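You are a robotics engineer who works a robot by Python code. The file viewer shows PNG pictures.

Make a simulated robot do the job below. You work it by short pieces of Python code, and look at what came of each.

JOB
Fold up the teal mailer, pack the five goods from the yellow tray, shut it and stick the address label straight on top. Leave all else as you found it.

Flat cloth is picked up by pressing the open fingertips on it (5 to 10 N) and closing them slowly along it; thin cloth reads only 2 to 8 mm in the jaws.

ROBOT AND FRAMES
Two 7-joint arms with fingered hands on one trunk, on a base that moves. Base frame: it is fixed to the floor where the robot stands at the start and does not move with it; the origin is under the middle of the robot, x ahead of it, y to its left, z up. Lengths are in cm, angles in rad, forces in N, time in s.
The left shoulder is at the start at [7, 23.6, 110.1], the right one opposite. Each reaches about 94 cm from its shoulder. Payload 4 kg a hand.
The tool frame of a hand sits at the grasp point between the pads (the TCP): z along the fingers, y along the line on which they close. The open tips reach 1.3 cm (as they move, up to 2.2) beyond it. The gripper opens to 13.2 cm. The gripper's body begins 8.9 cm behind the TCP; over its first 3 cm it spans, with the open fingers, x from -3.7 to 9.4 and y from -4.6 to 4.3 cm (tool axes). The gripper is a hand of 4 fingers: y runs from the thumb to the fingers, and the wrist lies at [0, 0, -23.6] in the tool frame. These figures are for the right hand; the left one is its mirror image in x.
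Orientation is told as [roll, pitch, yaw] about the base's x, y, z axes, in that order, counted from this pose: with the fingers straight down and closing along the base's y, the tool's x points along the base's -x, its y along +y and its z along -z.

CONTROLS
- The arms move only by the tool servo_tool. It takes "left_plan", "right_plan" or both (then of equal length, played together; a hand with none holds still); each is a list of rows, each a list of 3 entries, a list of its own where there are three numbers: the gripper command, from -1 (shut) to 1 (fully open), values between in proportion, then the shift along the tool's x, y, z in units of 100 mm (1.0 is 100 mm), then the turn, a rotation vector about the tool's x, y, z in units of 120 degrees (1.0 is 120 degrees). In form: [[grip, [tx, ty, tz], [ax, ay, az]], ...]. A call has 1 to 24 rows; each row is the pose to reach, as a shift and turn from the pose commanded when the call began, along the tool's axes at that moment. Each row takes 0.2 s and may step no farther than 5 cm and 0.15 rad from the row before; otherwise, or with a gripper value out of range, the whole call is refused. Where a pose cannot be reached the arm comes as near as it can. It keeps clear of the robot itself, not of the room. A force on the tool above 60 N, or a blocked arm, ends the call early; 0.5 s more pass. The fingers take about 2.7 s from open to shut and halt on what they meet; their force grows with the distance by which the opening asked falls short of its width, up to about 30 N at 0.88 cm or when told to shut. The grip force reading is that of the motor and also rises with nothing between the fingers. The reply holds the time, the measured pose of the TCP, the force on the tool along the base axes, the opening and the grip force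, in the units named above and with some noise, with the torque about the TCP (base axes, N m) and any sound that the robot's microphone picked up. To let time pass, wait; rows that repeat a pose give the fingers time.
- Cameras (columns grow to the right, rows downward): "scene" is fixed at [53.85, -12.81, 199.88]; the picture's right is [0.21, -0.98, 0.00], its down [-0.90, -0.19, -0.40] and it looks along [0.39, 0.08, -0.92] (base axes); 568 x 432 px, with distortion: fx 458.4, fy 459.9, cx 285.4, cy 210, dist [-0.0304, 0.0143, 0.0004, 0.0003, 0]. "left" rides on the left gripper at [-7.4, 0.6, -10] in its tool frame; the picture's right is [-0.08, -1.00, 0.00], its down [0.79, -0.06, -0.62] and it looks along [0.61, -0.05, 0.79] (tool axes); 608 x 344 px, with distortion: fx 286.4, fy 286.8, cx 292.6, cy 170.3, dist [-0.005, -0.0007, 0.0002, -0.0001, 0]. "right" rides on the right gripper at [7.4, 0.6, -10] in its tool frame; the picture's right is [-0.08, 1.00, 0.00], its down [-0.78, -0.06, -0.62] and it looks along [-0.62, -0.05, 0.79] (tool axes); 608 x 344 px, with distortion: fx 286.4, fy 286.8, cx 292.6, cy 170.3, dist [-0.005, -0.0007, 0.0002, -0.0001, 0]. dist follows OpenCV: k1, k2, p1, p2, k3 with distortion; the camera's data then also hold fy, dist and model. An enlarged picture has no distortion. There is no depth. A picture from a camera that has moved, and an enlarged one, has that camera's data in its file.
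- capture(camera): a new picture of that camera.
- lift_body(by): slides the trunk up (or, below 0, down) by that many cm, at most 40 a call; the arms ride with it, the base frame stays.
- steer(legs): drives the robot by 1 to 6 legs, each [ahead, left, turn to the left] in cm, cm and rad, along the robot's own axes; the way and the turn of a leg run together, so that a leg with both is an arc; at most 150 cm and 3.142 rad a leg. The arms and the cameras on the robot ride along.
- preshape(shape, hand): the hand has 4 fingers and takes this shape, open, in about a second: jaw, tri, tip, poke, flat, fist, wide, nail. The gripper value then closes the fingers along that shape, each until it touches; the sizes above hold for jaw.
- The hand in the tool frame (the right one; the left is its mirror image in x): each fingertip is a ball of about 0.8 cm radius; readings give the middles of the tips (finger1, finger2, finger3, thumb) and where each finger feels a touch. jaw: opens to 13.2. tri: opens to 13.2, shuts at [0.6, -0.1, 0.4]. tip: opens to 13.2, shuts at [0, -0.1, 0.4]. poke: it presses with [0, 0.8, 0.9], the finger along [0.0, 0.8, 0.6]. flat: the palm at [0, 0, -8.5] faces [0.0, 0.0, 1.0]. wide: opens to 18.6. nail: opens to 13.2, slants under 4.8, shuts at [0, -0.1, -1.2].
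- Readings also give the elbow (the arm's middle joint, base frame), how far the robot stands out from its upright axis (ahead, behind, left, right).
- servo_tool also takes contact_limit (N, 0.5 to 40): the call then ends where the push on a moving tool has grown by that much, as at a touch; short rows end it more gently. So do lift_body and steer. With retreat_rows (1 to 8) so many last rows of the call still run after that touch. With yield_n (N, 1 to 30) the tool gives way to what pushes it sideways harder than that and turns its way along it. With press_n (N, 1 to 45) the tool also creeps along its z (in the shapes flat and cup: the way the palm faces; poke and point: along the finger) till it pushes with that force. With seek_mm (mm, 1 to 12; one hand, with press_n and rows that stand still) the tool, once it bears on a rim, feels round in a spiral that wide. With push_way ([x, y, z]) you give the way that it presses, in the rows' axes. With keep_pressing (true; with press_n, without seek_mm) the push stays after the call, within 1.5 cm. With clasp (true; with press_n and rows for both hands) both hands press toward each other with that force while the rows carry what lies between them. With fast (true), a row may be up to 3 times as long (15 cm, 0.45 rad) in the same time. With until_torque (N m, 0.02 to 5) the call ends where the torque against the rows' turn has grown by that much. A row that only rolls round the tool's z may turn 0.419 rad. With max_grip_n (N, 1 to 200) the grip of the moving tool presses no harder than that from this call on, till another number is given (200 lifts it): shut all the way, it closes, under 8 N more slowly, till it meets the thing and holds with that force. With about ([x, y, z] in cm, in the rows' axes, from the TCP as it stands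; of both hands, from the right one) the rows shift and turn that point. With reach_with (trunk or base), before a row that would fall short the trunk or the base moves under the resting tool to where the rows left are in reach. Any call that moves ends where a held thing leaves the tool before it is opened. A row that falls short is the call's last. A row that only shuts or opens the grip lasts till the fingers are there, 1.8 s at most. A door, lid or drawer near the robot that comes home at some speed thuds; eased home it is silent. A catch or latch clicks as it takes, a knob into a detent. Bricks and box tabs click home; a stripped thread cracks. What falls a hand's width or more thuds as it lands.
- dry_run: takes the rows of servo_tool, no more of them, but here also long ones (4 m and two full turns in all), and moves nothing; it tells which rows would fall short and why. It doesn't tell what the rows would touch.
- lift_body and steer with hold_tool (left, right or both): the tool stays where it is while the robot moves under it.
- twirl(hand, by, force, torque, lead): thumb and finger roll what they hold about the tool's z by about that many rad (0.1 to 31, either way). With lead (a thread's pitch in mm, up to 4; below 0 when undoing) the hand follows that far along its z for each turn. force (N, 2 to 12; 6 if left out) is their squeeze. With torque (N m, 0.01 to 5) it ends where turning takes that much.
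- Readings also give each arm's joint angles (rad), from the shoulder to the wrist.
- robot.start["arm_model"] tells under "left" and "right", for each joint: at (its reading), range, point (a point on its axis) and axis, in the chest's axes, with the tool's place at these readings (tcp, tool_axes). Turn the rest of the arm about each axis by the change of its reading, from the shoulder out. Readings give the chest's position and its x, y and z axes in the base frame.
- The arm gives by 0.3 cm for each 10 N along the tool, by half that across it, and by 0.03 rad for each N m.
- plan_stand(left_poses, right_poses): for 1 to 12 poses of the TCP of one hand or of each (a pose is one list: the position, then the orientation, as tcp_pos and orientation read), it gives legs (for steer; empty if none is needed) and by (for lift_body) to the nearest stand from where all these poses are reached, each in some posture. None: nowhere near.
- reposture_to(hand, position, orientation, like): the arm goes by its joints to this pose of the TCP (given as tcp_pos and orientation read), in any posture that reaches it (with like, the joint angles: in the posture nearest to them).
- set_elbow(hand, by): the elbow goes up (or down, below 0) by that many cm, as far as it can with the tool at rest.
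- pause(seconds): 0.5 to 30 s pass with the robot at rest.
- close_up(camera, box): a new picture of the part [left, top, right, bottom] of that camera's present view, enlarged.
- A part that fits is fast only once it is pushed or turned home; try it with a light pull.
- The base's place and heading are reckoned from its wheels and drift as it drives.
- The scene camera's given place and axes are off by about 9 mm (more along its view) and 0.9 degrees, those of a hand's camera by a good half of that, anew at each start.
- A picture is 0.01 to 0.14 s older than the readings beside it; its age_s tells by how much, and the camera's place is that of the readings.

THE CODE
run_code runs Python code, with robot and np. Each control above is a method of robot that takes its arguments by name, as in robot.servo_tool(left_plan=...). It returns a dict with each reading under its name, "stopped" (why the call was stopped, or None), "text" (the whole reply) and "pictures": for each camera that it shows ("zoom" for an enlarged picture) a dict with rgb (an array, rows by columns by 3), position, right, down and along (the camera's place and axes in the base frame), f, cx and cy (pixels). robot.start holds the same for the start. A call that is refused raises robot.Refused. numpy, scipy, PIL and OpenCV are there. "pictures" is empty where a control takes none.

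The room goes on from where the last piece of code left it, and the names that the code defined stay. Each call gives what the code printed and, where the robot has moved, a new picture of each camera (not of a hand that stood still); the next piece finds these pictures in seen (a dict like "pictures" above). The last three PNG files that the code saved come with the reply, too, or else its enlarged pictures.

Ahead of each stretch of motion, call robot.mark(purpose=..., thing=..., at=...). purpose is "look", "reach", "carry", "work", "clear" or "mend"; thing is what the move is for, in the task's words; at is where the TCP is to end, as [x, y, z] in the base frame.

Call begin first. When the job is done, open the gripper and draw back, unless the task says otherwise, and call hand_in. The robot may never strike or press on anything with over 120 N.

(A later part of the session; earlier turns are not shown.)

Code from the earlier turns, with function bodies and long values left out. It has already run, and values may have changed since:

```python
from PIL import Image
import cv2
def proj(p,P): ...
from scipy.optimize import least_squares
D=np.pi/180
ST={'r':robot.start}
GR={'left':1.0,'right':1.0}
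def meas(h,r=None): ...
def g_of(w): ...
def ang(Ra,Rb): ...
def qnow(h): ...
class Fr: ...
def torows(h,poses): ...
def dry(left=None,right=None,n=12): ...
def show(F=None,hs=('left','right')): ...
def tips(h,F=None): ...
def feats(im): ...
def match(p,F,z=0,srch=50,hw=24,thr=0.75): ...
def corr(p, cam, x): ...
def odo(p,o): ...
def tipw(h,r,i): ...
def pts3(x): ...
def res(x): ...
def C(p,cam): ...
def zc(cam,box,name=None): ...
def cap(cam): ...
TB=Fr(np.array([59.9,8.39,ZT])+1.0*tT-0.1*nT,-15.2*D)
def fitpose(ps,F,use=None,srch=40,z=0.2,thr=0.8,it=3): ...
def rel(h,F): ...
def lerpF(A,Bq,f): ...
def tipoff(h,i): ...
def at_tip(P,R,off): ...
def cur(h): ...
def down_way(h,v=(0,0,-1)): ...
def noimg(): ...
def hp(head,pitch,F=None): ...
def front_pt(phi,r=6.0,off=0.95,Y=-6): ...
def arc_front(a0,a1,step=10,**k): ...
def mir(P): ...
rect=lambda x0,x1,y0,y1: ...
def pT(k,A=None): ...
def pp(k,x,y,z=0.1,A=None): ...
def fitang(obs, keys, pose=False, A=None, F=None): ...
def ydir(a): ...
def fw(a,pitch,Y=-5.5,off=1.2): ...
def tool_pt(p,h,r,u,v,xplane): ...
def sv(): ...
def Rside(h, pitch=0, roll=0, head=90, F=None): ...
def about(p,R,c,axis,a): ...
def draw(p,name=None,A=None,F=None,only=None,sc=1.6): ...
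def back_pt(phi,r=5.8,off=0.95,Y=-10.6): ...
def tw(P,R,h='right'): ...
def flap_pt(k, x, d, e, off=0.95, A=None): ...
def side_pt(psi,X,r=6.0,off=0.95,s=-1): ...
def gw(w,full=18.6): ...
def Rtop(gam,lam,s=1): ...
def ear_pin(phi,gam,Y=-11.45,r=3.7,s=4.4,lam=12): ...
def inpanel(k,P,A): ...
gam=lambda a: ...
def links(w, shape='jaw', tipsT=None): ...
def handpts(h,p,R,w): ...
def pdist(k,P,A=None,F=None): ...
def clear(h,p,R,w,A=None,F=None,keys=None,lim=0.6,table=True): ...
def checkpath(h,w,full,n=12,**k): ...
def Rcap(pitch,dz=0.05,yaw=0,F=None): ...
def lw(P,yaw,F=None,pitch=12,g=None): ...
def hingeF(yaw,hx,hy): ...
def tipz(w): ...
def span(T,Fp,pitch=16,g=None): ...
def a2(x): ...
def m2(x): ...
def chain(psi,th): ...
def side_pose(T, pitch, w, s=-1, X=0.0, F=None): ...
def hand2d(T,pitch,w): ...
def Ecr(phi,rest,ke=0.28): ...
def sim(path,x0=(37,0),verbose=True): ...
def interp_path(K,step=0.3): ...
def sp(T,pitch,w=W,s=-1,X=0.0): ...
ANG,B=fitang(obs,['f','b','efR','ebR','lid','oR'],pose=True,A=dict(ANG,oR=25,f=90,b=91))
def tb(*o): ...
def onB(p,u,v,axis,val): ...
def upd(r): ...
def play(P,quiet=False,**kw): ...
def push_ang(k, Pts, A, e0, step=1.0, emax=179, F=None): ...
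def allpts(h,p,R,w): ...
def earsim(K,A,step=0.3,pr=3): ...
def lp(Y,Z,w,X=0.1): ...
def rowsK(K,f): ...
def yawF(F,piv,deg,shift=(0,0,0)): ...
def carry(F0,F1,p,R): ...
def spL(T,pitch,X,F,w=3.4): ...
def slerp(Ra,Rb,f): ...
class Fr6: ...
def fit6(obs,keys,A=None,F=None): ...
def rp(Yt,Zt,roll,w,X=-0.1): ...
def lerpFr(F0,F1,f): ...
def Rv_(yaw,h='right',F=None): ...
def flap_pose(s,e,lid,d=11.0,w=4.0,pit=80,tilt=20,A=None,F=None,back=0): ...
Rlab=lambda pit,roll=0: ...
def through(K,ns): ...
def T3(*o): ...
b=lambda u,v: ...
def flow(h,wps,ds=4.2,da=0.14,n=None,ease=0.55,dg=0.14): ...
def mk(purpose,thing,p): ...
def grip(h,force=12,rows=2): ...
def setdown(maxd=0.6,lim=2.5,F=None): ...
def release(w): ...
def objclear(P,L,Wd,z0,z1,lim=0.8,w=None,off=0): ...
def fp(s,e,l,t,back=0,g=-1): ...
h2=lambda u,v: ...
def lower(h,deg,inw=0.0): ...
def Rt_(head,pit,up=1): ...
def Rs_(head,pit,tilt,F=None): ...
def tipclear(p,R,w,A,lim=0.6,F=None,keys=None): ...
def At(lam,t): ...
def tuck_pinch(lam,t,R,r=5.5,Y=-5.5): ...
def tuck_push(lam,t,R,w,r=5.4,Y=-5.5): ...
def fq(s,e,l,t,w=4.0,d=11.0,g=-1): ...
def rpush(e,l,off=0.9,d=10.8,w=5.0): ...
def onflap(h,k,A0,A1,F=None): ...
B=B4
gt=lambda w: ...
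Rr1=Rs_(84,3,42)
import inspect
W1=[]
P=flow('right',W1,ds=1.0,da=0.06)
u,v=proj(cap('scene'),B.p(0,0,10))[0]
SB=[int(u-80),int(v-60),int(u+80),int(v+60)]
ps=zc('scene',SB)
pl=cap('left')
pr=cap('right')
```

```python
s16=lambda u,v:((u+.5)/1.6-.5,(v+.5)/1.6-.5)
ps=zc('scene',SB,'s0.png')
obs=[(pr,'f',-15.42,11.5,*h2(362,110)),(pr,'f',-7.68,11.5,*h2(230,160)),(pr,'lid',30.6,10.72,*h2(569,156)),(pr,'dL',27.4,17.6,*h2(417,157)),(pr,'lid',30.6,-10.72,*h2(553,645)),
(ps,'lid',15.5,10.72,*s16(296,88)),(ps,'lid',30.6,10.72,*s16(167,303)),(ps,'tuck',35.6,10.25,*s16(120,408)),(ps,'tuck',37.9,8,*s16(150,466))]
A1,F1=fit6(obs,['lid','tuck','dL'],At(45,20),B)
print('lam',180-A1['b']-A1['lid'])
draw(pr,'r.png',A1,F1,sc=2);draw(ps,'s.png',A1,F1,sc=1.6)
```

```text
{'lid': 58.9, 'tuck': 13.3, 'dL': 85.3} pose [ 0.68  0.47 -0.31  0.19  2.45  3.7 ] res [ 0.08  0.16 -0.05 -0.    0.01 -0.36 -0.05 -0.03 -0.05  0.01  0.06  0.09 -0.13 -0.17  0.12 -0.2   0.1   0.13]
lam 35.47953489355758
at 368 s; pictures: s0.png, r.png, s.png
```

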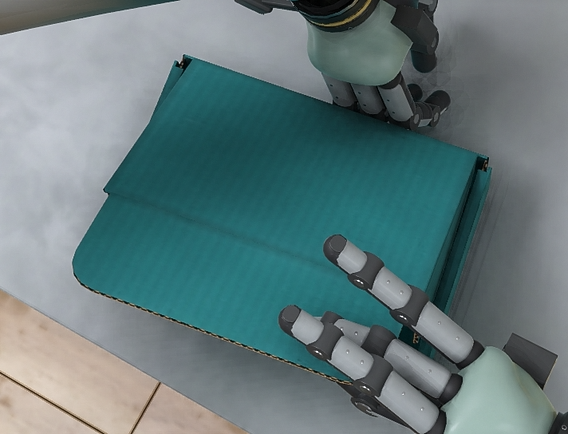

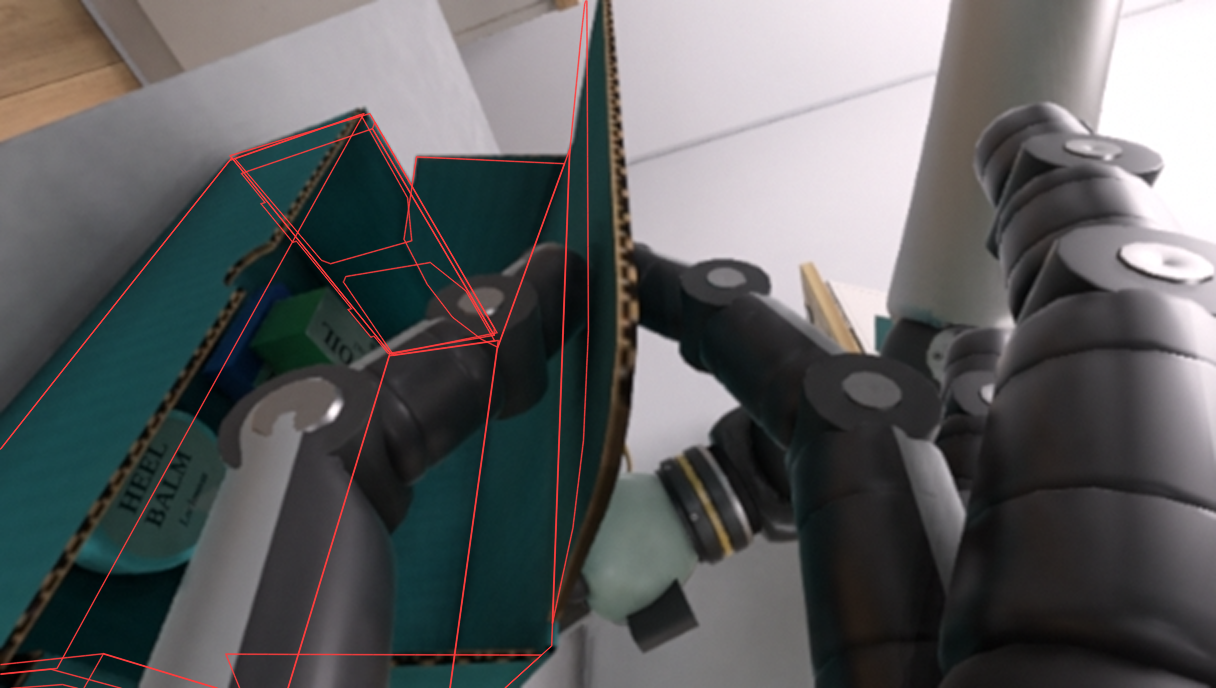

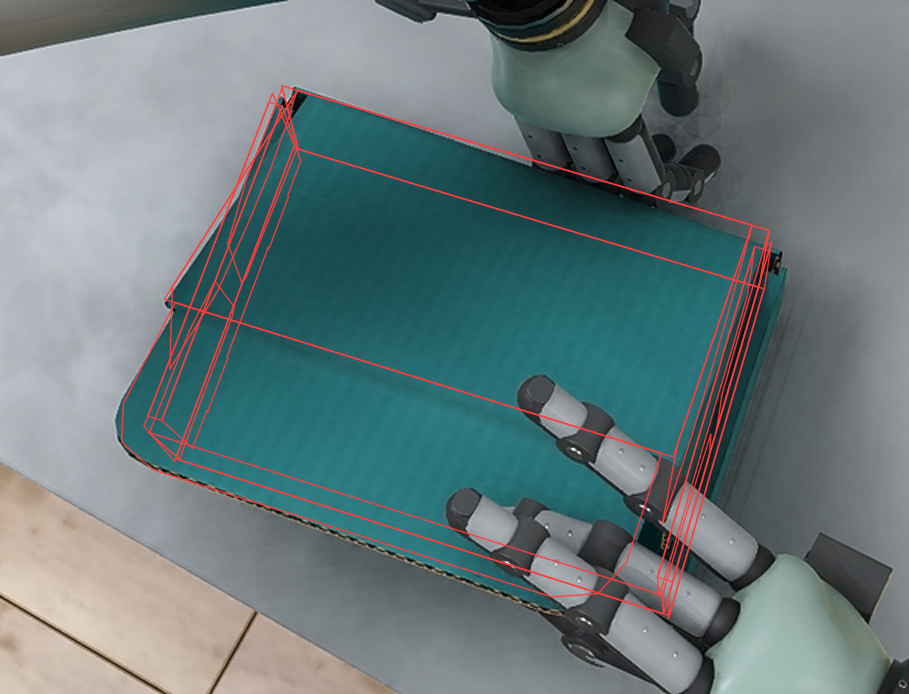

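```python
def pan_inv(k,P,A,F):
    R,t=pT(k,A);return (F.inv(P)-t)@R
def fitbox(obs,keys,A,F,lines=[],pinch=None,pose=True,tilt=False):
    A=dict(A);n=len(keys)
    def un(x):
        a=dict(A);a.update(zip(keys,x[:n]))
        f=Fr(F.p(x[n],x[n+1],0),F.a+x[n+2]*D) if pose else F
        return a,f
    x0=np.array([A[k] for k in keys]+[0,0,0],float)
    def f(x):
        a,Fq=un(x);o=[]
        for p,k,X,Y,u,v in obs:
            P=Fq.p(pp(k,X,Y,0.1,a));o+=list((proj(p,P)[0]-(u,v))/p['f']*np.linalg.norm(P-p['position']))
        for p,k,e0,e1,u,v in lines:
            P0,P1=Fq.p(pp(k,*e0,0.1,a)),Fq.p(pp(k,*e1,0.1,a));Q=np.linspace(P0,P1,200);uv=proj(p,Q);i=min(198,int(np.linalg.norm(uv-(u,v),axis=1).argmin()))
            d=uv[i+1]-uv[i];d/=np.linalg.norm(d);e=np.array([u,v])-uv[i];o.append((d[0]*e[1]-d[1]*e[0])/p['f']*np.linalg.norm(Q[i]-p['position']))
        if pinch is not None: o.append(2*(pan_inv('tuck',pinch[0],a,Fq)[2]-0.1-pinch[1]))
        return np.r_[o,1e-3*(x-x0)]
    s=least_squares(f,x0);a,Fq=un(s.x)
    print({k:round(float(a[k]),1) for k in keys},'lam %.1f'%(180-a['b']-a['lid']),'pose',s.x[n:].round(2),'res',s.fun[:-len(x0)].round(2));return a,Fq
T=tips('right');pin=B.p((T[1]+T[3])/2)
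obs2=obs+[(ps,'lid',15.5,-10.72,*s16(764,250)),(ps,'b',15.5,-11.5,*s16(783,254))]
lines=[(pr,'f',(-15.42,-11.5),(-15.42,11.5),*h2(10,650)),(pr,'f',(-15.42,-11.5),(-15.42,11.5),*h2(235,300)),(pr,'tuck',(37.9,-8),(37.9,8),*h2(628,300)),(pr,'tuck',(37.9,-8),(37.9,8),*h2(612,60)),(ps,'tuck',(37.9,-8),(37.9,8),*s16(450,575))]
A1,F1=fitbox(obs2,['lid','tuck','dL','b'],At(42,12),B,lines,(pin,0))
print('pinch in tuck',pan_inv('tuck',pin,A1,F1)-[30.6,0,0.1])
draw(pr,'r.png',A1,F1,sc=2);draw(ps,'s.png',A1,F1,sc=1.6)
```

```text
{'lid': 59.9, 'tuck': 7.7, 'dL': 85.6, 'b': 83.9} lam 36.2 pose [0.42 0.02 1.51] res [-0.16  0.05 -0.06  0.27  0.16 -0.53  0.07  0.05 -0.12 -0.09  0.67  0.1  -0.05  0.08  0.   -0.18 -0.13  0.13 -0.07 -0.32 -0.16 -0.24  0.13  0.03
  0.07  0.09  0.17  0.2 ]
pinch in tuck [ 4.87 -5.31  0.1 ]
at 368 s; pictures: r.png, s.png
```

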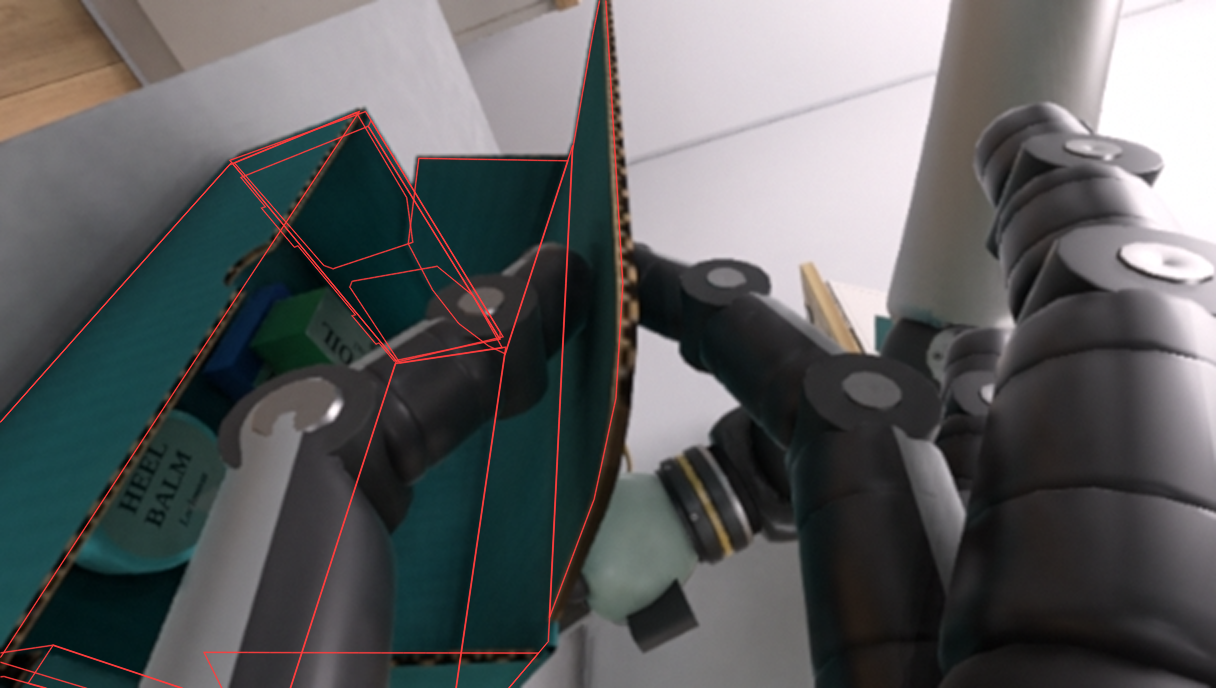

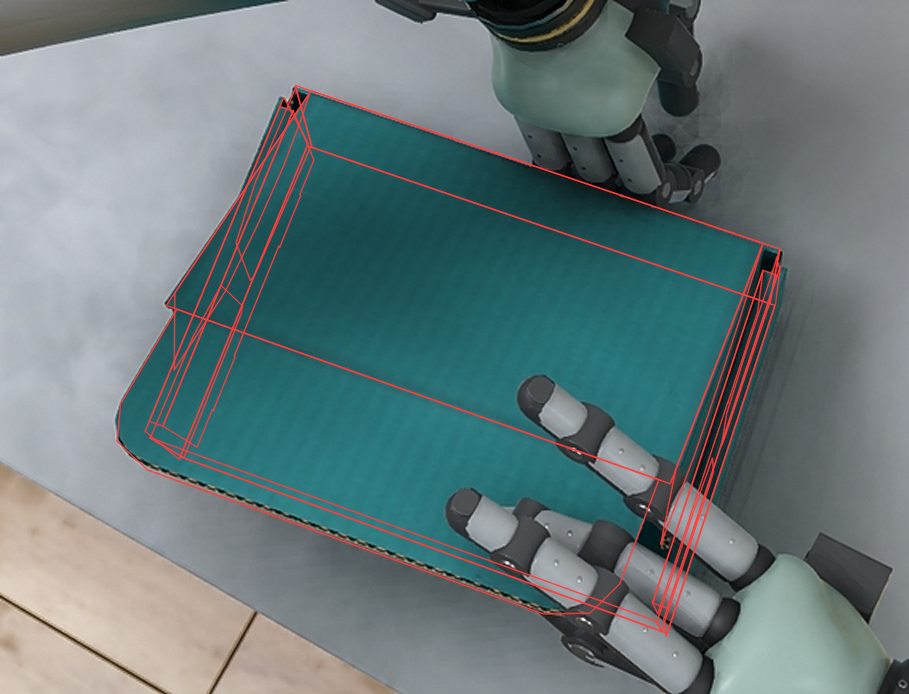

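```python
Bold=B;B=F1;ANG['dL']=88
print(TB.inv(B.o),(B.a-TB.a)/D)
print('cmd',B.inv(cur('right')[0]),'pinch',B.inv(pin))
def pinch_pose(lam,t,hd,pit,tilt,r=4.9,Y=-5.4):
    R=Rs_(hd,pit,tilt);p=tuck_pinch(lam,t,R,r,Y)
    n=B.R@pT('tuck',At(lam,t))[0][:,2];c=abs(n@R[:,1]);w=max(0.2,1.8/c-1.6)
    return p,R,w,np.degrees(np.arccos(c))
for lam,t,hd,pit,tilt in [(37,10,82,3,-15),(40,22,81,3,-27),(43,39,78,3,-32),(43,55,72,5,-30),(42,68,66,8,-24),(41,75,64,10,-18)]:
    p,R,w,phi=pinch_pose(lam,t,hd,pit,tilt)
    print(lam,t,B.inv(p),'w %.1f phi %.0f'%(w,phi),tipclear(p,R,w,At(lam,t),lim=1.0))
# link clearance of the thumb / finger apart from the balls
def linkclear(p,R,w,A,keys=('tuck','lid','dR','f','sR')):
    L=links(w);o={}
    for n,(P,r) in {'th':L[0],'f2':L[2]}.items():
        P=p+P@R.T
        for k in keys:
            d=(pdist(k,P,A,B)-r)[3:];o[n+'-'+k]=round(float(d.min()),1)
    return {k:v for k,v in o.items() if v<1.5}
for lam,t,hd,pit,tilt in [(37,10,82,3,-15),(40,22,81,3,-27),(43,39,78,3,-32),(43,55,72,5,-30),(42,68,66,8,-24),(41,75,64,10,-18)]:
    p,R,w,phi=pinch_pose(lam,t,hd,pit,tilt);print(lam,t,linkclear(p,R,w,At(lam,t)))
```

```text
[13.47 -4.36  0.  ] 9.029143709943225
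cmd [-7.96 -5.72 18.79] pinch [-8.   -5.31 19.04]
37 10 [-8.23 -5.81 19.33] w 0.8 phi 42 ['thumb[0]-tuck -0.0', 'f2[0]-tuck 0.0']
40 22 [-8.06 -5.8  19.23] w 0.9 phi 45 ['thumb[0]-tuck 0.0', 'f2[0]-tuck 0.0']
43 39 [-7.79 -5.79 18.64] w 0.6 phi 36 ['thumb[0]-tuck -0.0', 'f2[0]-tuck 0.0']
43 55 [-7.73 -5.78 17.3 ] w 0.3 phi 20 ['thumb[0]-tuck -0.0', 'f2[0]-tuck -0.0']
42 68 [-7.55 -5.75 16.  ] w 0.3 phi 18 ['thumb[0]-tuck -0.0', 'f2[0]-tuck -0.0']
41 75 [-7.38 -5.74 15.23] w 0.4 phi 28 ['thumb[0]-tuck -0.0', 'f2[0]-tuck -0.0']
37 10 {'th-tuck': 0.6, 'f2-tuck': 0.7}
40 22 {'th-tuck': 0.6, 'f2-tuck': 0.6}
43 39 {'th-tuck': 0.7, 'f2-tuck': 0.8}
43 55 {'th-tuck': 0.7, 'f2-tuck': 1.1}
42 68 {'th-tuck': 0.6, 'f2-tuck': 1.2}
41 75 {'th-tuck': 0.4, 'f2-tuck': 1.2}
at 368 s; pictures: none, as the robot has not moved
```

```python
print(B.inv(P[-1][0]),B.inv(meas('right')[0]),ang(P[-1][1],meas('right')[1]))
d=robot.dry_run(right_plan=[[-1,[0,0,0],[0,0,0]]]);print(d['text']); print(B.inv(np.array([[63.6,-2.4,107.1]])), np.array(ST['r']['right_fingertips'])@meas('right')[1].T+meas('right')[0])
```

```text
[-7.6  -5.74 18.85] [-8.07 -5.77 18.9 ] 0.009497434643578358
every row is in reach
right fingertips at the last pose, as now bent (base frame): [[63.6, -2.4, 107.1], [64.1, -2.7, 99.7], [68.0, -3.8, 106.7], [63.6, -3.0, 98.2]]
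[[-7.84 -4.92 27.1 ]] [[ 63.12  -2.42 107.13]
 [ 63.59  -2.61  99.78]
 [ 67.61  -3.85 106.76]
 [ 63.21  -2.94  98.29]]
at 368 s; pictures: scene
```

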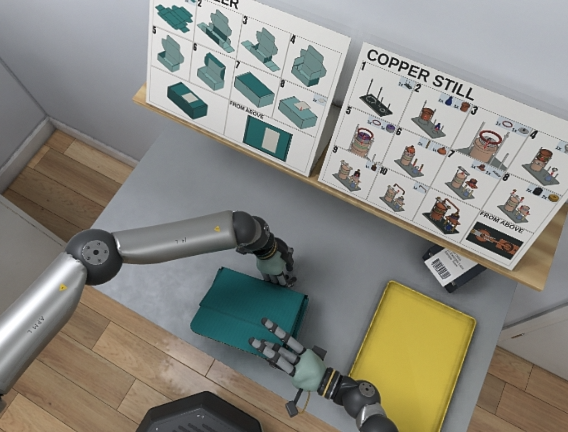

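```python
CMD={'right':(P[-1][0].copy(),P[-1][1].copy())}
cur0=cur
def cur(h):
    if CMD.get(h) is not None and np.linalg.norm(CMD[h][0]-meas(h)[0])<1.3 and ang(CMD[h][1],meas(h)[1])<0.08: return CMD[h][0].copy(),CMD[h][1].copy()
    return cur0(h)
def play(P,quiet=False,**kw):
    n=len(next(iter(P.values())));k=int(np.ceil(n/24))
    tot=max(sum(ang(a[1],b[1]) for a,b in zip(P[h],P[h][1:])) for h in P);k=max(k,int(np.ceil(tot/2.7)))
    m=int(np.ceil(n/k))
    for i in range(0,n,m):
        r=upd(robot.servo_tool(**{h+'_plan':torows(h,P[h][i:i+m]) for h in P},**kw))
        for h in P:
            p,R,g=P[h][i:i+m][-1];pm,Rm=meas(h);GR[h]=g
            loaded=np.linalg.norm(r[h+'_force'])>1.5
            CMD[h]=(p.copy(),R.copy()) if loaded and not r['stopped'] and 'press_n' not in kw and 'yield_n' not in kw else None
            if not quiet and (np.linalg.norm(pm-p)>0.5 or ang(R,Rm)>0.04): print('  [%s off target by %.2f cm %.3f rad]'%(h,np.linalg.norm(pm-p),ang(R,Rm)))
        if r['stopped']: print('  STOP',r['stopped']);CMD.clear();break
        if i+m<n and any(np.linalg.norm(meas(h)[0]-P[h][i:i+m][-1][0])>1.5 for h in P): print('  ABORT: off path');break
    return r
W2=[pinch_pose(*a)[:2]+(-1,) for a in [(39,18,82,3,-20),(42.5,37,79,3,-34)]]
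P=flow('right',W2,ds=1.0,da=0.11);print(len(P));d=robot.dry_run(right_plan=torows('right',P));print(d['text'].split('\n')[0])
if 'every row is in reach' in d['text']:
    mk('work','tuck flap of the mailer',W2[-1][0])
    r=play({'right':P},max_grip_n=12);show(B);print(tips('right'),r['right_torque']@B.R)
    pr=cap('right');draw(pr,'r.png',At(42.5,37),B,sc=2)
    ps=zc('scene',SB);draw(ps,'s.png',At(42.5,37),B,sc=1.6)
```

```text
9
every row is in reach
t=370.6 stopped=None
  left p [13.44 -4.36  2.93] z [-0.01 -0.34 -0.94] y [-1.    0.03 -0.  ] F [ 2.11 -0.88  0.3 ] w 0.99 gf 0.1 wide q [ 1.48  0.05 -2.07  0.93 -0.78  0.37 -0.4 ]
     left_touch [None, None, [2.43, 5.14, -4.2], None]
  right p [-7.8  -5.96 18.66] z [ 0.19  0.98 -0.05] y [-0.53  0.15  0.84] F [-1.12  1.09  0.  ] w 0.01 gf 12.0 tip q [ 1.22  1.11 -2.01  1.88  0.24  0.75  0.42]
     right_touch [None, [0.31, 0.59, 0.61], None, [-0.38, -0.55, 0.47]]
[[-13.83  -4.15  24.02]
 [ -8.2   -5.35  19.37]
 [-10.45  -5.    27.21]
 [ -7.19  -5.71  17.81]] [0.11 0.36 0.02]
at 371 s; pictures: scene, right, r.png, s.png
```

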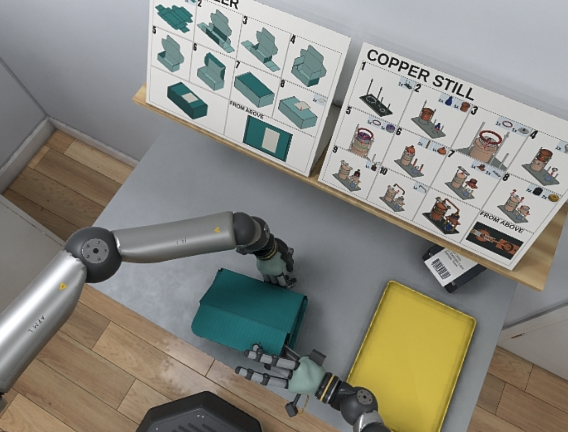

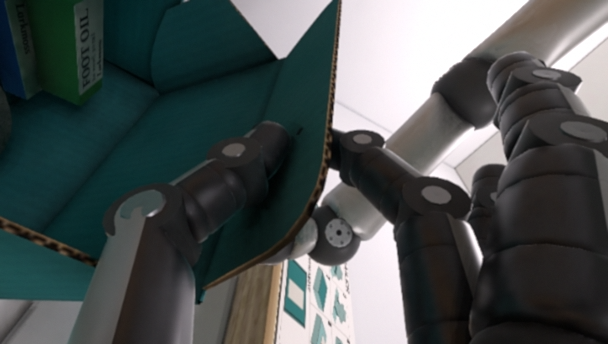

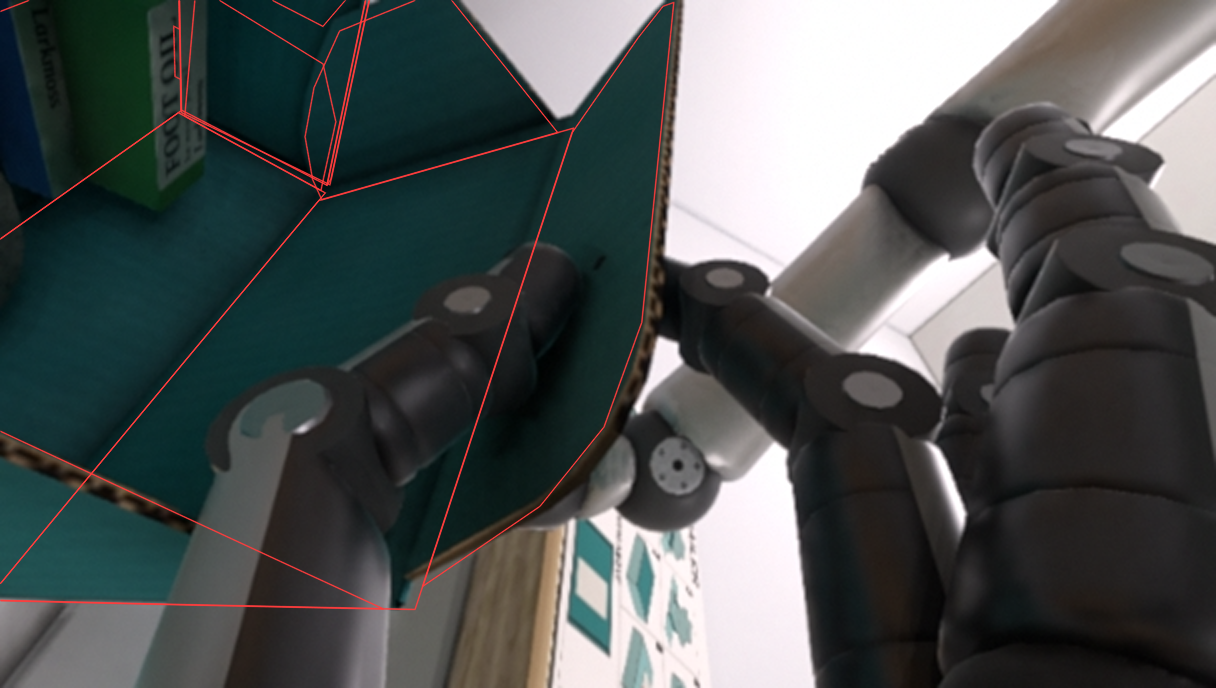

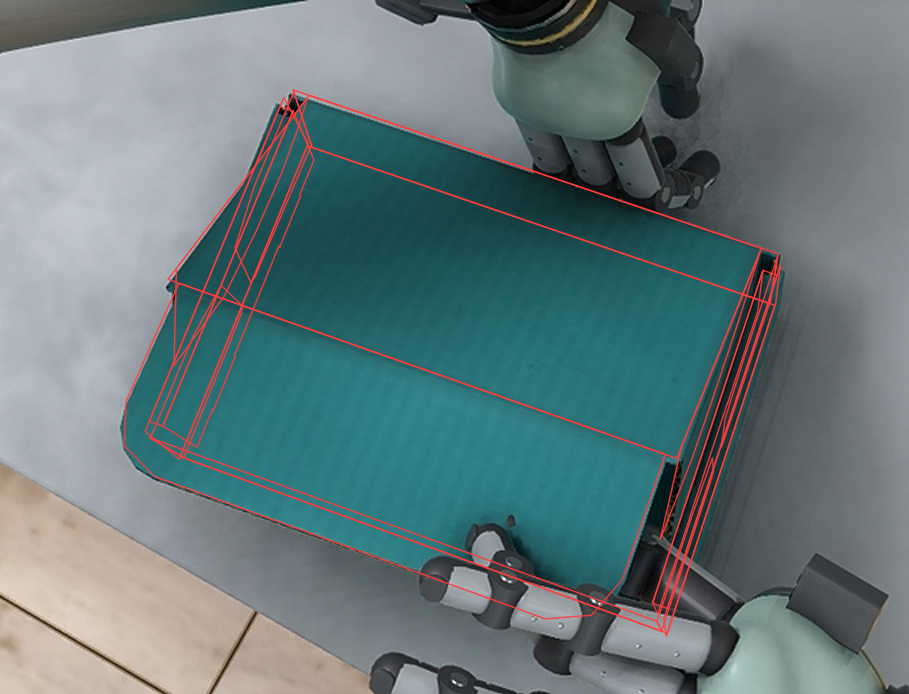

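```python
T=tips('right');pin=B.p((T[1]+T[3])/2)
obs=[(pr,'lid',30.6,10.72,*h2(572,117)),(pr,'lid',30.6,-10.72,*h2(402,605)),(pr,'lid',15.5,10.72,*h2(318,186)),(ps,'lid',15.5,10.72,*s16(295,95)),(ps,'lid',30.6,10.72,*s16(167,287)),(ps,'tuck',37.9,8,*s16(157,480)),(ps,'b',15.5,-11.5,*s16(779,258))]
lines=[(pr,'tuck',(37.9,-8),(37.9,8),*h2(655,280)),(pr,'tuck',(37.9,-8),(37.9,8),*h2(675,60)),(ps,'tuck',(37.9,-8),(37.9,8),*s16(400,567))]
A1,F1=fitbox(obs,['lid','tuck'],At(42,35),B,lines,(pin,0))
print('pinch in tuck',pan_inv('tuck',pin,A1,F1)-[30.6,0,0.1],pan_inv('tuck',B.p(T[1]),A1,F1)-[30.6,0,0.1],pan_inv('tuck',B.p(T[3]),A1,F1)-[30.6,0,0.1])
q=qnow('right')
for lam,t in [(43,50),(42,65),(41,80),(39,88)]:
    for hd,pit in [(79,3),(72,6),(66,10)]:
        for phi in (40,25,10):
            tilt=lam-t-phi;p,R,w,ph=pinch_pose(lam,t,hd,pit,tilt)
            lc=linkclear(p,R,w,At(lam,t));tc=[c for c in tipclear(p,R,w,At(lam,t),lim=1.0) if not c.startswith(('thumb[0]-tuck','f2[0]-tuck'))]
            print(lam,t,hd,pit,'tilt',tilt,'phi %.0f'%ph,lc,tc)
```

```text
{'lid': 52.4, 'tuck': 34.6} lam 41.9 pose [-0.12  0.07  1.03] res [ 0.15  0.1   0.19  0.03  0.19  0.48  0.31  0.22 -0.13  0.09 -0.17  0.2  -0.24 -0.36  0.01 -0.02  0.1   0.03]
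pinch in tuck [ 4.76 -5.46  0.02] [ 5.36 -5.27 -0.69] [ 4.16 -5.64  0.73]
43 50 79 3 tilt -47 phi 40 {'th-tuck': 0.6, 'th-dR': 1.0, 'f2-tuck': 0.8} ['thumb[8]-dR 1.0']
43 50 79 3 tilt -32 phi 25 {'th-tuck': 0.7, 'f2-tuck': 1.0} []
43 50 79 3 tilt -17 phi 11 {'th-tuck': 0.8, 'f2-tuck': 1.1} []
43 50 72 6 tilt -47 phi 41 {'th-tuck': 0.5, 'f2-tuck': 0.8} []
43 50 72 6 tilt -32 phi 26 {'th-tuck': 0.7, 'f2-tuck': 1.0} []
43 50 72 6 tilt -17 phi 13 {'th-tuck': 0.8, 'f2-tuck': 1.1} []
43 50 66 10 tilt -47 phi 42 {'th-tuck': 0.4, 'f2-tuck': 0.9} []
43 50 66 10 tilt -32 phi 28 {'th-tuck': 0.6, 'f2-tuck': 1.1} []
43 50 66 10 tilt -17 phi 16 {'th-tuck': 0.7, 'f2-tuck': 1.2} []
42 65 79 3 tilt -63 phi 41 {'th-tuck': 0.5, 'th-dR': -0.0, 'f2-tuck': 0.8} ['thumb[8]-dR -0.0']
42 65 79 3 tilt -48 phi 26 {'th-tuck': 0.7, 'th-dR': 0.3, 'f2-tuck': 1.0} ['thumb[8]-dR 0.3']
42 65 79 3 tilt -33 phi 12 {'th-tuck': 0.8, 'th-dR': 0.8, 'f2-tuck': 1.1} ['thumb[8]-dR 0.8']
42 65 72 6 tilt -63 phi 43 {'th-tuck': 0.4, 'th-dR': 0.6, 'f2-tuck': 0.9} ['thumb[8]-dR 0.6']
42 65 72 6 tilt -48 phi 28 {'th-tuck': 0.6, 'th-dR': 0.9, 'f2-tuck': 1.1} ['thumb[8]-dR 0.9']
42 65 72 6 tilt -33 phi 16 {'th-tuck': 0.7, 'th-dR': 1.4, 'f2-tuck': 1.2} []
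42 65 66 10 tilt -63 phi 46 {'th-tuck': 0.2, 'th-dR': 1.3, 'f2-tuck': 0.9} []
42 65 66 10 tilt -48 phi 32 {'th-tuck': 0.5, 'f2-tuck': 1.1} []
42 65 66 10 tilt -33 phi 21 {'th-tuck': 0.6, 'f2-tuck': 1.2} []
41 80 79 3 tilt -79 phi 41 {'th-tuck': 0.5, 'th-dR': -0.8, 'f2-tuck': 0.8} ['thumb[8]-dR -0.8']
41 80 79 3 tilt -64 phi 27 {'th-tuck': 0.7, 'th-dR': -0.8, 'f2-tuck': 1.0} ['thumb[8]-dR -0.8']
41 80 79 3 tilt -49 phi 14 {'th-tuck': 0.8, 'th-dR': -0.6, 'f2-tuck': 1.1} ['thumb[8]-dR -0.6']
41 80 72 6 tilt -79 phi 44 {'th-tuck': 0.3, 'th-dR': -0.4, 'f2-tuck': 0.9} ['thumb[8]-dR -0.4']
41 80 72 6 tilt -64 phi 30 {'th-tuck': 0.5, 'th-dR': -0.4, 'f2-tuck': 1.1} ['thumb[8]-dR -0.4']
41 80 72 6 tilt -49 phi 19 {'th-tuck': 0.6, 'th-dR': -0.1, 'f2-tuck': 1.2} ['thumb[8]-dR -0.1']
41 80 66 10 tilt -79 phi 48 {'th-tuck': -0.1, 'th-dR': 0.3, 'f2-tuck': 0.9} ['thumb[7]-tuck -0.1', 'thumb[8]-dR 0.3']
41 80 66 10 tilt -64 phi 35 {'th-tuck': 0.3, 'th-dR': 0.3, 'f2-tuck': 1.1} ['thumb[8]-dR 0.3']
41 80 66 10 tilt -49 phi 25 {'th-tuck': 0.5, 'th-dR': 0.5, 'f2-tuck': 1.2} ['thumb[8]-dR 0.5']
39 88 79 3 tilt -89 phi 42 {'th-tuck': 0.5, 'th-dR': -0.8, 'f2-tuck': 0.8} ['thumb[8]-dR -0.8']
39 88 79 3 tilt -74 phi 27 {'th-tuck': 0.6, 'th-dR': -0.8, 'f2-tuck': 1.0} ['thumb[8]-dR -0.8']
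39 88 79 3 tilt -59 phi 14 {'th-tuck': 0.7, 'th-dR': -0.9, 'f2-tuck': 1.1} ['thumb[9]-dR -0.9']
39 88 72 6 tilt -89 phi 45 {'th-tuck': 0.3, 'th-dR': -0.8, 'f2-tuck': 0.9} ['thumb[8]-dR -0.8']
39 88 72 6 tilt -74 phi 31 {'th-tuck': 0.5, 'th-dR': -1.0, 'f2-tuck': 1.1} ['thumb[8]-dR -1.0']
39 88 72 6 tilt -59 phi 20 {'th-tuck': 0.6, 'th-dR': -0.9, 'f2-tuck': 1.2} ['thumb[8]-dR -0.9']
39 88 66 10 tilt -89 phi 49 {'th-tuck': -0.3, 'th-dR': -0.2, 'f2-tuck': 0.9} ['thumb[7]-tuck -0.3', 'thumb[8]-dR -0.2']
39 88 66 10 tilt -74 phi 36 {'th-tuck': 0.2, 'th-dR': -0.3, 'f2-tuck': 1.1} ['thumb[8]-dR -0.3']
39 88 66 10 tilt -59 phi 27 {'th-tuck': 0.4, 'th-dR': -0.2, 'f2-tuck': 1.2} ['thumb[8]-dR -0.2']
at 371 s; pictures: none, as the robot has not moved
```

```python
B=Fr(B.p(-0.08,0.03,0),B.a+0.5*D)
W2=[pinch_pose(*a,r=4.85)[:2]+(-1,) for a in [(43,50,74,5,-45),(42.5,64,69,8,-54),(41.5,76,66,10,-58)]]
P=flow('right',W2,ds=0.7,da=0.09);print(len(P));d=robot.dry_run(right_plan=torows('right',P));print(d['text'].split('\n')[0])
print(linkclear(W2[-1][0],W2[-1][1],0.4,At(41.5,76)),tipclear(W2[-1][0],W2[-1][1],0.4,At(41.5,76),lim=2))
if 'every row is in reach' in d['text']:
    mk('work','tuck flap of the mailer',W2[-1][0])
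    r=play({'right':P},max_grip_n=12);show(B);print(tips('right'),r['right_torque']@B.R)
    pr=cap('right');draw(pr,'r.png',At(41.5,76),B,sc=2)
    ps=zc('scene',SB);draw(ps,'s.png',At(41.5,76),B,sc=1.6)
```

```text
8
every row is in reach
{'th-tuck': 0.3, 'th-dR': 0.6, 'f2-tuck': 1.1} ['thumb[0]-tuck -0.1', 'thumb[8]-dR 0.6', 'f2[0]-tuck -0.1']
t=372.7 stopped=None
  left p [13.47 -4.51  2.92] z [-0.01 -0.34 -0.94] y [-1.    0.04  0.  ] F [ 1.44 -0.36 -0.6 ] w 0.98 gf 0.0 wide q [ 1.48  0.05 -2.07  0.92 -0.78  0.37 -0.4 ]
     left_touch [None, None, [2.32, 5.22, -4.17], None]
  right p [-7.39 -5.61 15.34] z [ 0.39  0.9  -0.17] y [-0.75  0.42  0.51] F [-1.06  2.61  0.  ] w 0.01 gf 12.4 tip q [ 1.2   1.14 -2.07  1.99  0.28  0.45 -0.08]
     right_touch [None, [0.35, 0.61, 1.28], None, [-0.23, -0.5, 0.26]]
[[-14.44  -1.8   17.37]
 [ -7.88  -4.8   15.69]
 [-12.67  -2.12  21.74]
 [ -6.42  -5.58  14.75]] [0.31 0.15 0.25]
at 373 s; pictures: scene, right, r.png, s.png
```

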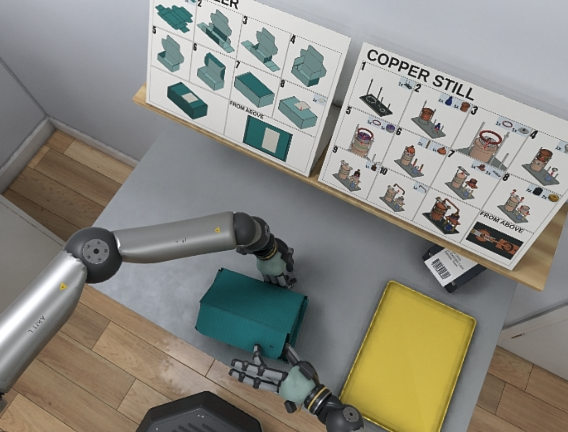

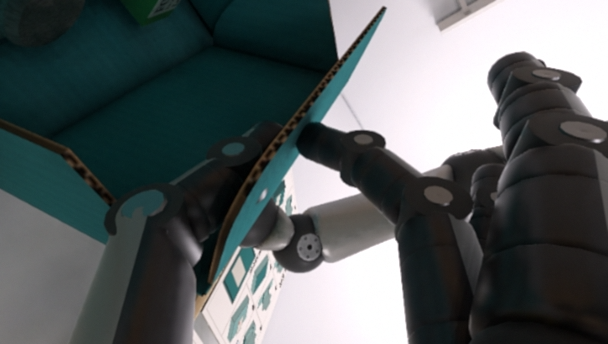

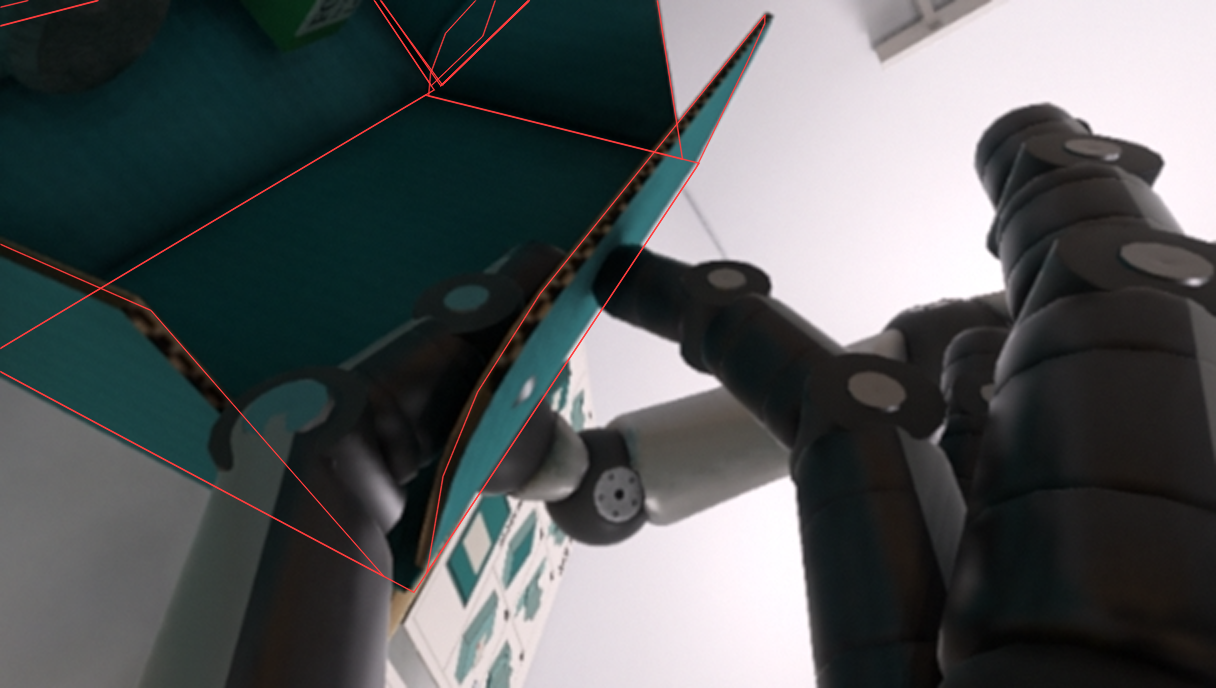

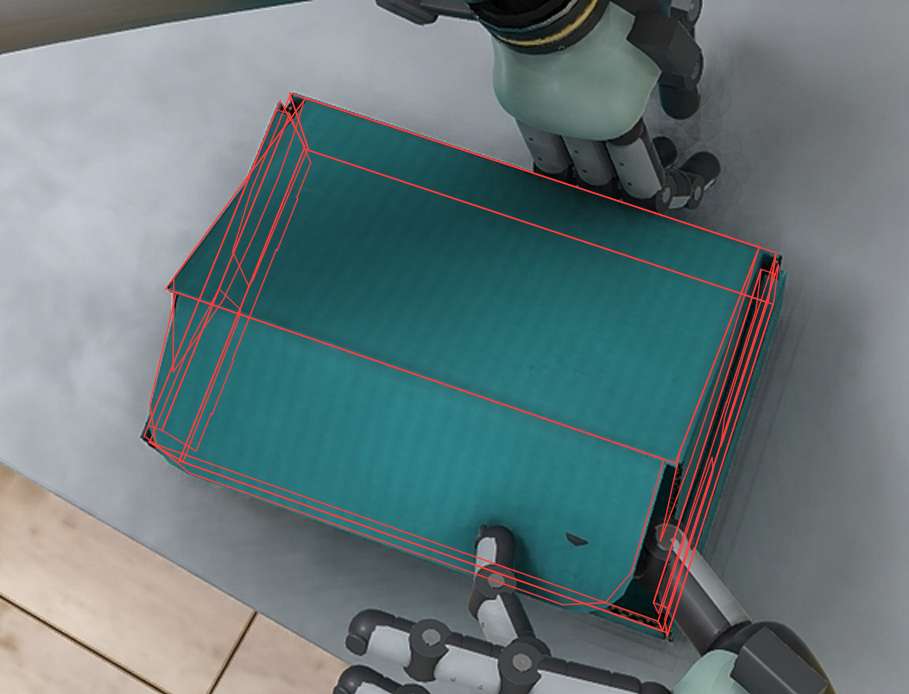

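```python
T=tips('right')
obs=[(pr,'lid',30.6,-10.72,*h2(408,592)),(pr,'dR',27.4,-17.6,*h2(135,305)),(ps,'lid',15.5,10.72,*s16(295,96)),(ps,'lid',30.6,10.72,*s16(166,289)),(ps,'b',15.5,-11.5,*s16(780,257)),(ps,'lid',30.6,-10.72,*s16(678,464))]
lines=[(pr,'tuck',(37.9,-8),(37.9,8),*h2(575,265)),(pr,'tuck',(37.9,-8),(37.9,8),*h2(700,103)),(ps,'tuck',(37.9,-8),(37.9,8),*s16(400,546))]
A1,F1=fitbox(obs,['lid','tuck'],At(41.5,76),B,lines,(B.p((T[1]+T[3])/2),0))
print(pan_inv('tuck',B.p(T[1]),A1,F1)-[30.6,0,0.1],pan_inv('tuck',B.p(T[3]),A1,F1)-[30.6,0,0.1])
def push_pose(lam,t,hd,pit,tilt,w,r,Y=-4.9,n=0.78):
    R=Rs_(hd,pit,tilt);return B.p(pp('tuck',30.6+r,Y,0.1-n,At(lam,t)))-R@links(w)[2][0][0],R
r0=(pan_inv('tuck',B.p(T[1]),At(41.5,76),B)-[30.6,0,0.1])[0];print(r0)
def rroll(lam,t,tilt): return r0+0.8*((lam-t-tilt)-(41.5-76+58))*D
for lam,t,hd,pit,tilt,w in [(41.5,76,66,10,-58,0.3),(41.5,76,66,10,-50,1.0),(41.5,77,66,10,-36,1.8),(41,79,65,11,-22,2.6),(40.5,82,64,12,-8,3.2),(39.5,86,62,13,5,3.5),(36,96,60,15,13,3.5),(32,102,58,15,14,3.5),(27,102,56,15,14,3.5),(21,100,55,15,14,3.5)]:
    r_=rroll(lam,t,tilt);p,R=push_pose(lam,t,hd,pit,tilt,w,r_)
    print(lam,t,'r %.1f'%r_,B.inv(p),linkclear(p,R,w,At(lam,t)),[c for c in tipclear(p,R,w,At(lam,t),lim=1.0) if 'f2[0]-tuck' not in c], pp('tuck',37.9,0,0.1,At(lam,t))[[0,2]])
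print(B.inv(cur('right')[0]))
```

```text
{'lid': 53.1, 'tuck': 74.4} lam 41.3 pose [ 0.   -0.04  0.25] res [ 0.06  0.02  0.15  0.09  0.45  0.12 -0.02  0.08 -0.18 -0.26 -0.08 -0.03  0.02 -0.01  0.18 -0.06]
[ 5.23 -4.73 -0.83] [ 4.52 -5.52  0.76]
5.247940018553592
41.5 76 r 5.2 [-7.36 -5.72 15.23] {'th-tuck': 0.3, 'th-dR': 0.7, 'f2-tuck': 1.1} ['thumb[0]-tuck -0.1', 'thumb[8]-dR 0.7'] [-9.05 13.77]
41.5 76 r 5.1 [-7.11 -5.87 14.96] {'th-tuck': 1.0, 'th-dR': 0.4, 'f2-tuck': 1.1} ['thumb[0]-tuck 0.6', 'thumb[8]-dR 0.4'] [-9.05 13.77]
41.5 77 r 4.9 [-6.94 -5.97 14.46] {'th-dR': 0.4, 'f2-tuck': 1.1} ['thumb[7]-dR 0.4'] [-8.98 13.66]
41 79 r 4.7 [-7.01 -6.02 13.76] {'th-dR': 0.9, 'th-sR': 1.3, 'f2-tuck': 1.0} ['thumb[7]-dR 0.9'] [-8.87 13.31]
40.5 82 r 4.5 [-7.23 -5.95 13.17] {'th-f': 0.7, 'th-sR': 1.0, 'f2-tuck': 0.9} ['thumb[6]-f 0.7'] [-8.67 12.87]
39.5 86 r 4.2 [-7.52 -5.78 12.68] {'th-f': 0.3, 'f2-tuck': 0.7} ['thumb[4]-f 0.3'] [-8.4  12.21]
36 96 r 3.9 [-7.58 -5.67 11.55] {'th-tuck': 1.4, 'th-f': -0.0, 'f2-tuck': 0.5} ['thumb[2]-f -0.0', 'thumb[0]-tuck 0.7'] [-7.59 10.45]
32 102 r 3.7 [-7.61 -5.62 10.42] {'th-f': -0.1, 'f2-tuck': 0.4} ['thumb[0]-f -0.7', 'thumb[0]-tuck 0.8'] [-7.03  9.04]
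27 102 r 3.7 [-7.96 -5.59  9.18] {'th-f': 0.4, 'f2-tuck': 0.3} ['thumb[0]-f -0.3', 'thumb[0]-tuck 0.9'] [-7.07  7.7 ]
21 100 r 3.6 [-8.36 -5.57  7.67] {'th-f': 0.8, 'f2-tuck': 0.3} ['thumb[0]-f 0.1'] [-7.21  6.14]
[-7.27 -5.73 15.28]
at 373 s; pictures: none, as the robot has not moved
```

```python
def chk(lam,t,hd,pit,tilt,w,r_=None,lim=1.0):
    r_=r_ or rroll(lam,t,tilt);p,R=push_pose(lam,t,hd,pit,tilt,w,r_)
    print(lam,t,(hd,pit,tilt,w),'r %.1f'%r_,B.inv(p),linkclear(p,R,w,At(lam,t)),[c for c in tipclear(p,R,w,At(lam,t),lim=lim) if 'f2[0]-tuck' not in c], pp('tuck',37.9,0,0.1,At(lam,t))[[0,2]]);return p,R,g_of(w)
for a in [(41.5,78,67,10,-22,2.5),(41.5,79,68,10,-8,3.0),(41.5,80,68,10,5,3.3),(41,82,68,11,16,3.5),(40,86,67,12,23,3.5),(37,95,65,13,26,3.5),(33,102,63,14,27,3.5),(27,102,62,14,27,3.5),(21,100,62,14,27,3.5),(18,99,62,14,27,3.5)]: chk(*a)
print()
for a in [(37,95,65,13,26,3.5),(33,102,63,14,27,3.5),(27,102,62,14,27,3.5),(23,100,62,14,27,3.5)]: chk(*a,r_=4.8)
```

```text
41.5 78 (67, 10, -22, 2.5) r 4.7 [-6.96 -5.97 13.99] {'th-dR': 0.8, 'th-sR': 1.4, 'f2-tuck': 1.0} ['thumb[7]-dR 0.8'] [-8.9  13.56]
41.5 79 (68, 10, -8, 3.0) r 4.5 [-7.16 -5.87 13.68] {'th-f': 1.0, 'th-sR': 1.1, 'f2-tuck': 0.9} ['thumb[8]-f 1.0'] [-8.82 13.46]
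41.5 80 (68, 10, 5, 3.3) r 4.3 [-7.44 -5.72 13.57] {'th-f': 1.1, 'f2-tuck': 0.7} [] [-8.75 13.36]
41 82 (68, 11, 16, 3.5) r 4.1 [-7.72 -5.59 13.41] {'th-f': 1.3, 'f2-tuck': 0.6} [] [-8.63 13.01]
40 86 (67, 12, 23, 3.5) r 4.0 [-7.83 -5.5  13.13] {'f2-tuck': 0.5} ['thumb[0]-tuck 0.9'] [-8.36 12.35]
37 95 (65, 13, 26, 3.5) r 3.7 [-7.78 -5.44 12.1 ] {'th-f': 1.0, 'f2-tuck': 0.3} ['thumb[2]-f 0.9', 'thumb[0]-tuck 0.7'] [-7.65 10.79]
33 102 (63, 14, 27, 3.5) r 3.6 [-7.8  -5.42 10.97] {'th-f': 0.6, 'f2-tuck': 0.2} ['thumb[0]-f 0.2', 'f3[8]-lid 0.6', 'f3[8]-tuck 0.7'] [-7.    9.31]
27 102 (62, 14, 27, 3.5) r 3.5 [-8.24 -5.4   9.48] {'th-f': 1.1, 'f2-tuck': 0.1, 'f2-lid': 1.2} ['thumb[0]-f 0.4', 'f3[8]-lid 0.4', 'f3[8]-tuck 0.6'] [-7.07  7.7 ]
21 100 (62, 14, 27, 3.5) r 3.4 [-8.64 -5.4   7.99] {'f2-tuck': 0.0, 'f2-lid': 1.0} ['thumb[0]-f 0.8', 'f3[8]-lid 0.3', 'f3[8]-tuck 0.5', 'f3[8]-dR 0.8'] [-7.21  6.14]
18 99 (62, 14, 27, 3.5) r 3.4 [-8.79 -5.4   7.22] {'f2-tuck': -0.0, 'f2-lid': 0.9} ['f2[0]-f 0.7', 'f2[6]-lid 0.9', 'f3[8]-lid 0.3', 'f3[8]-tuck 0.5', 'f3[8]-dR 0.7'] [-7.23  5.35]

37 95 (65, 13, 26, 3.5) r 4.8 [-8.34 -5.44 11.21] {'th-f': 1.1, 'f2-tuck': 0.3} ['thumb[0]-f 0.7', 'f3[7]-lid 0.6', 'f3[6]-tuck 0.6'] [-7.65 10.79]
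33 102 (63, 14, 27, 3.5) r 4.8 [-8.24 -5.42  9.83] {'th-f': 1.1, 'f2-tuck': 0.2} ['thumb[0]-f 0.4', 'f3[7]-lid -0.2', 'f3[7]-tuck -0.1', 'f3[7]-dR 0.6'] [-7.    9.31]
27 102 (62, 14, 27, 3.5) r 4.8 [-8.58 -5.4   8.22] {'f2-tuck': 0.1} ['thumb[0]-f 0.8', 'f3[7]-lid -0.6', 'f3[7]-tuck -0.5', 'f3[7]-dR 0.2'] [-7.07  7.7 ]
23 100 (62, 14, 27, 3.5) r 4.8 [-8.87 -5.4   7.2 ] {'f2-tuck': 0.0} ['f2[0]-f 0.6', 'f3[7]-lid -0.7', 'f3[7]-tuck -0.6', 'f3[7]-dR -0.0'] [-7.27  6.68]
at 373 s; pictures: none, as the robot has not moved
```

```python
def pz_(lam,t,hd,pit,tilt,w,wc=None,r_=None):
    p,R=push_pose(lam,t,hd,pit,tilt,w,r_ or rroll(lam,t,tilt));return p,R,g_of(w if wc is None else wc)
Wa=[pz_(41.5,77,66,10,-49,0.8,1.2)]
Pa=flow('right',Wa,n=4);Pa=[(p,R,g_of(1.2)) for p,R,g in Pa]
Wb=[pz_(41.5,78,66,10,-36,1.6,2.2),pz_(41.5,79,67,10,-22,2.4,3.0),pz_(41.5,80,68,10,-8,3.0,3.5),pz_(41.5,82,68,10,5,3.4,3.6),pz_(41,86,67,12,21,3.6,3.6)]
d=robot.dry_run(right_plan=torows('right',Wa+Wb));print(d['text'].split('\n')[0])
if 'every row is in reach' in d['text']:
    mk('work','tuck flap of the mailer',Wb[-1][0])
    r=play({'right':Pa},max_grip_n=30);show(B,('right',));print(tips('right'))
    if 0.6<r['right_grip_width']<2.0 and not r['stopped']:
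        Pb=flow('right',Wb,ds=0.7,da=0.12);print(len(Pb))
        r=play({'right':Pb});show(B);print(tips('right'),r['right_torque']@B.R)
    pr=cap('right');draw(pr,'r.png',At(41,86),B,sc=2)
    ps=zc('scene',SB);draw(ps,'s.png',At(41,86),B,sc=1.6)
```

```text
every row is in reach
t=374.2 stopped=None
  right p [-7.33 -6.09 15.12] z [ 0.4   0.9  -0.18] y [-0.65  0.42  0.64] F [-1.68 -0.27  2.2 ] w 1.74 gf 0.2 tip q [ 1.18  1.14 -2.06  1.98  0.29  0.44  0.08]
     right_touch [None, [0.27, 1.26, 0.67], None, None]
[[-15.57  -2.5   19.88]
 [ -8.32  -4.83  16.25]
 [-12.55  -3.25  23.32]
 [ -6.14  -6.45  14.09]]
11
t=377.0 stopped=None
  left p [13.52 -4.47  2.95] z [-0.01 -0.34 -0.94] y [-1.    0.04  0.  ] F [ 4.14  0.81 -0.3 ] w 0.96 gf 0.1 wide q [ 1.48  0.04 -2.07  0.91 -0.78  0.38 -0.4 ]
     left_touch [None, None, [2.4, 5.19, -4.11], None]
  right p [-7.85 -5.45 13.45] z [ 0.38  0.9  -0.2 ] y [0.37 0.05 0.93] F [-4.87  0.42  4.4 ] w 3.34 gf 0.0 tip q [ 1.06  1.15 -1.92  1.97  0.18  0.45  1.22]
     right_touch [None, [-0.58, 2.4, 1.37], None, None]
[[-6.37 -4.94 24.02]
 [-6.76 -4.9  15.67]
 [-2.5  -7.01 22.49]
 [-8.74 -5.22 10.76]] [ 0.05 -0.17  0.05]
at 377 s; pictures: scene, right, r.png, s.png
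```

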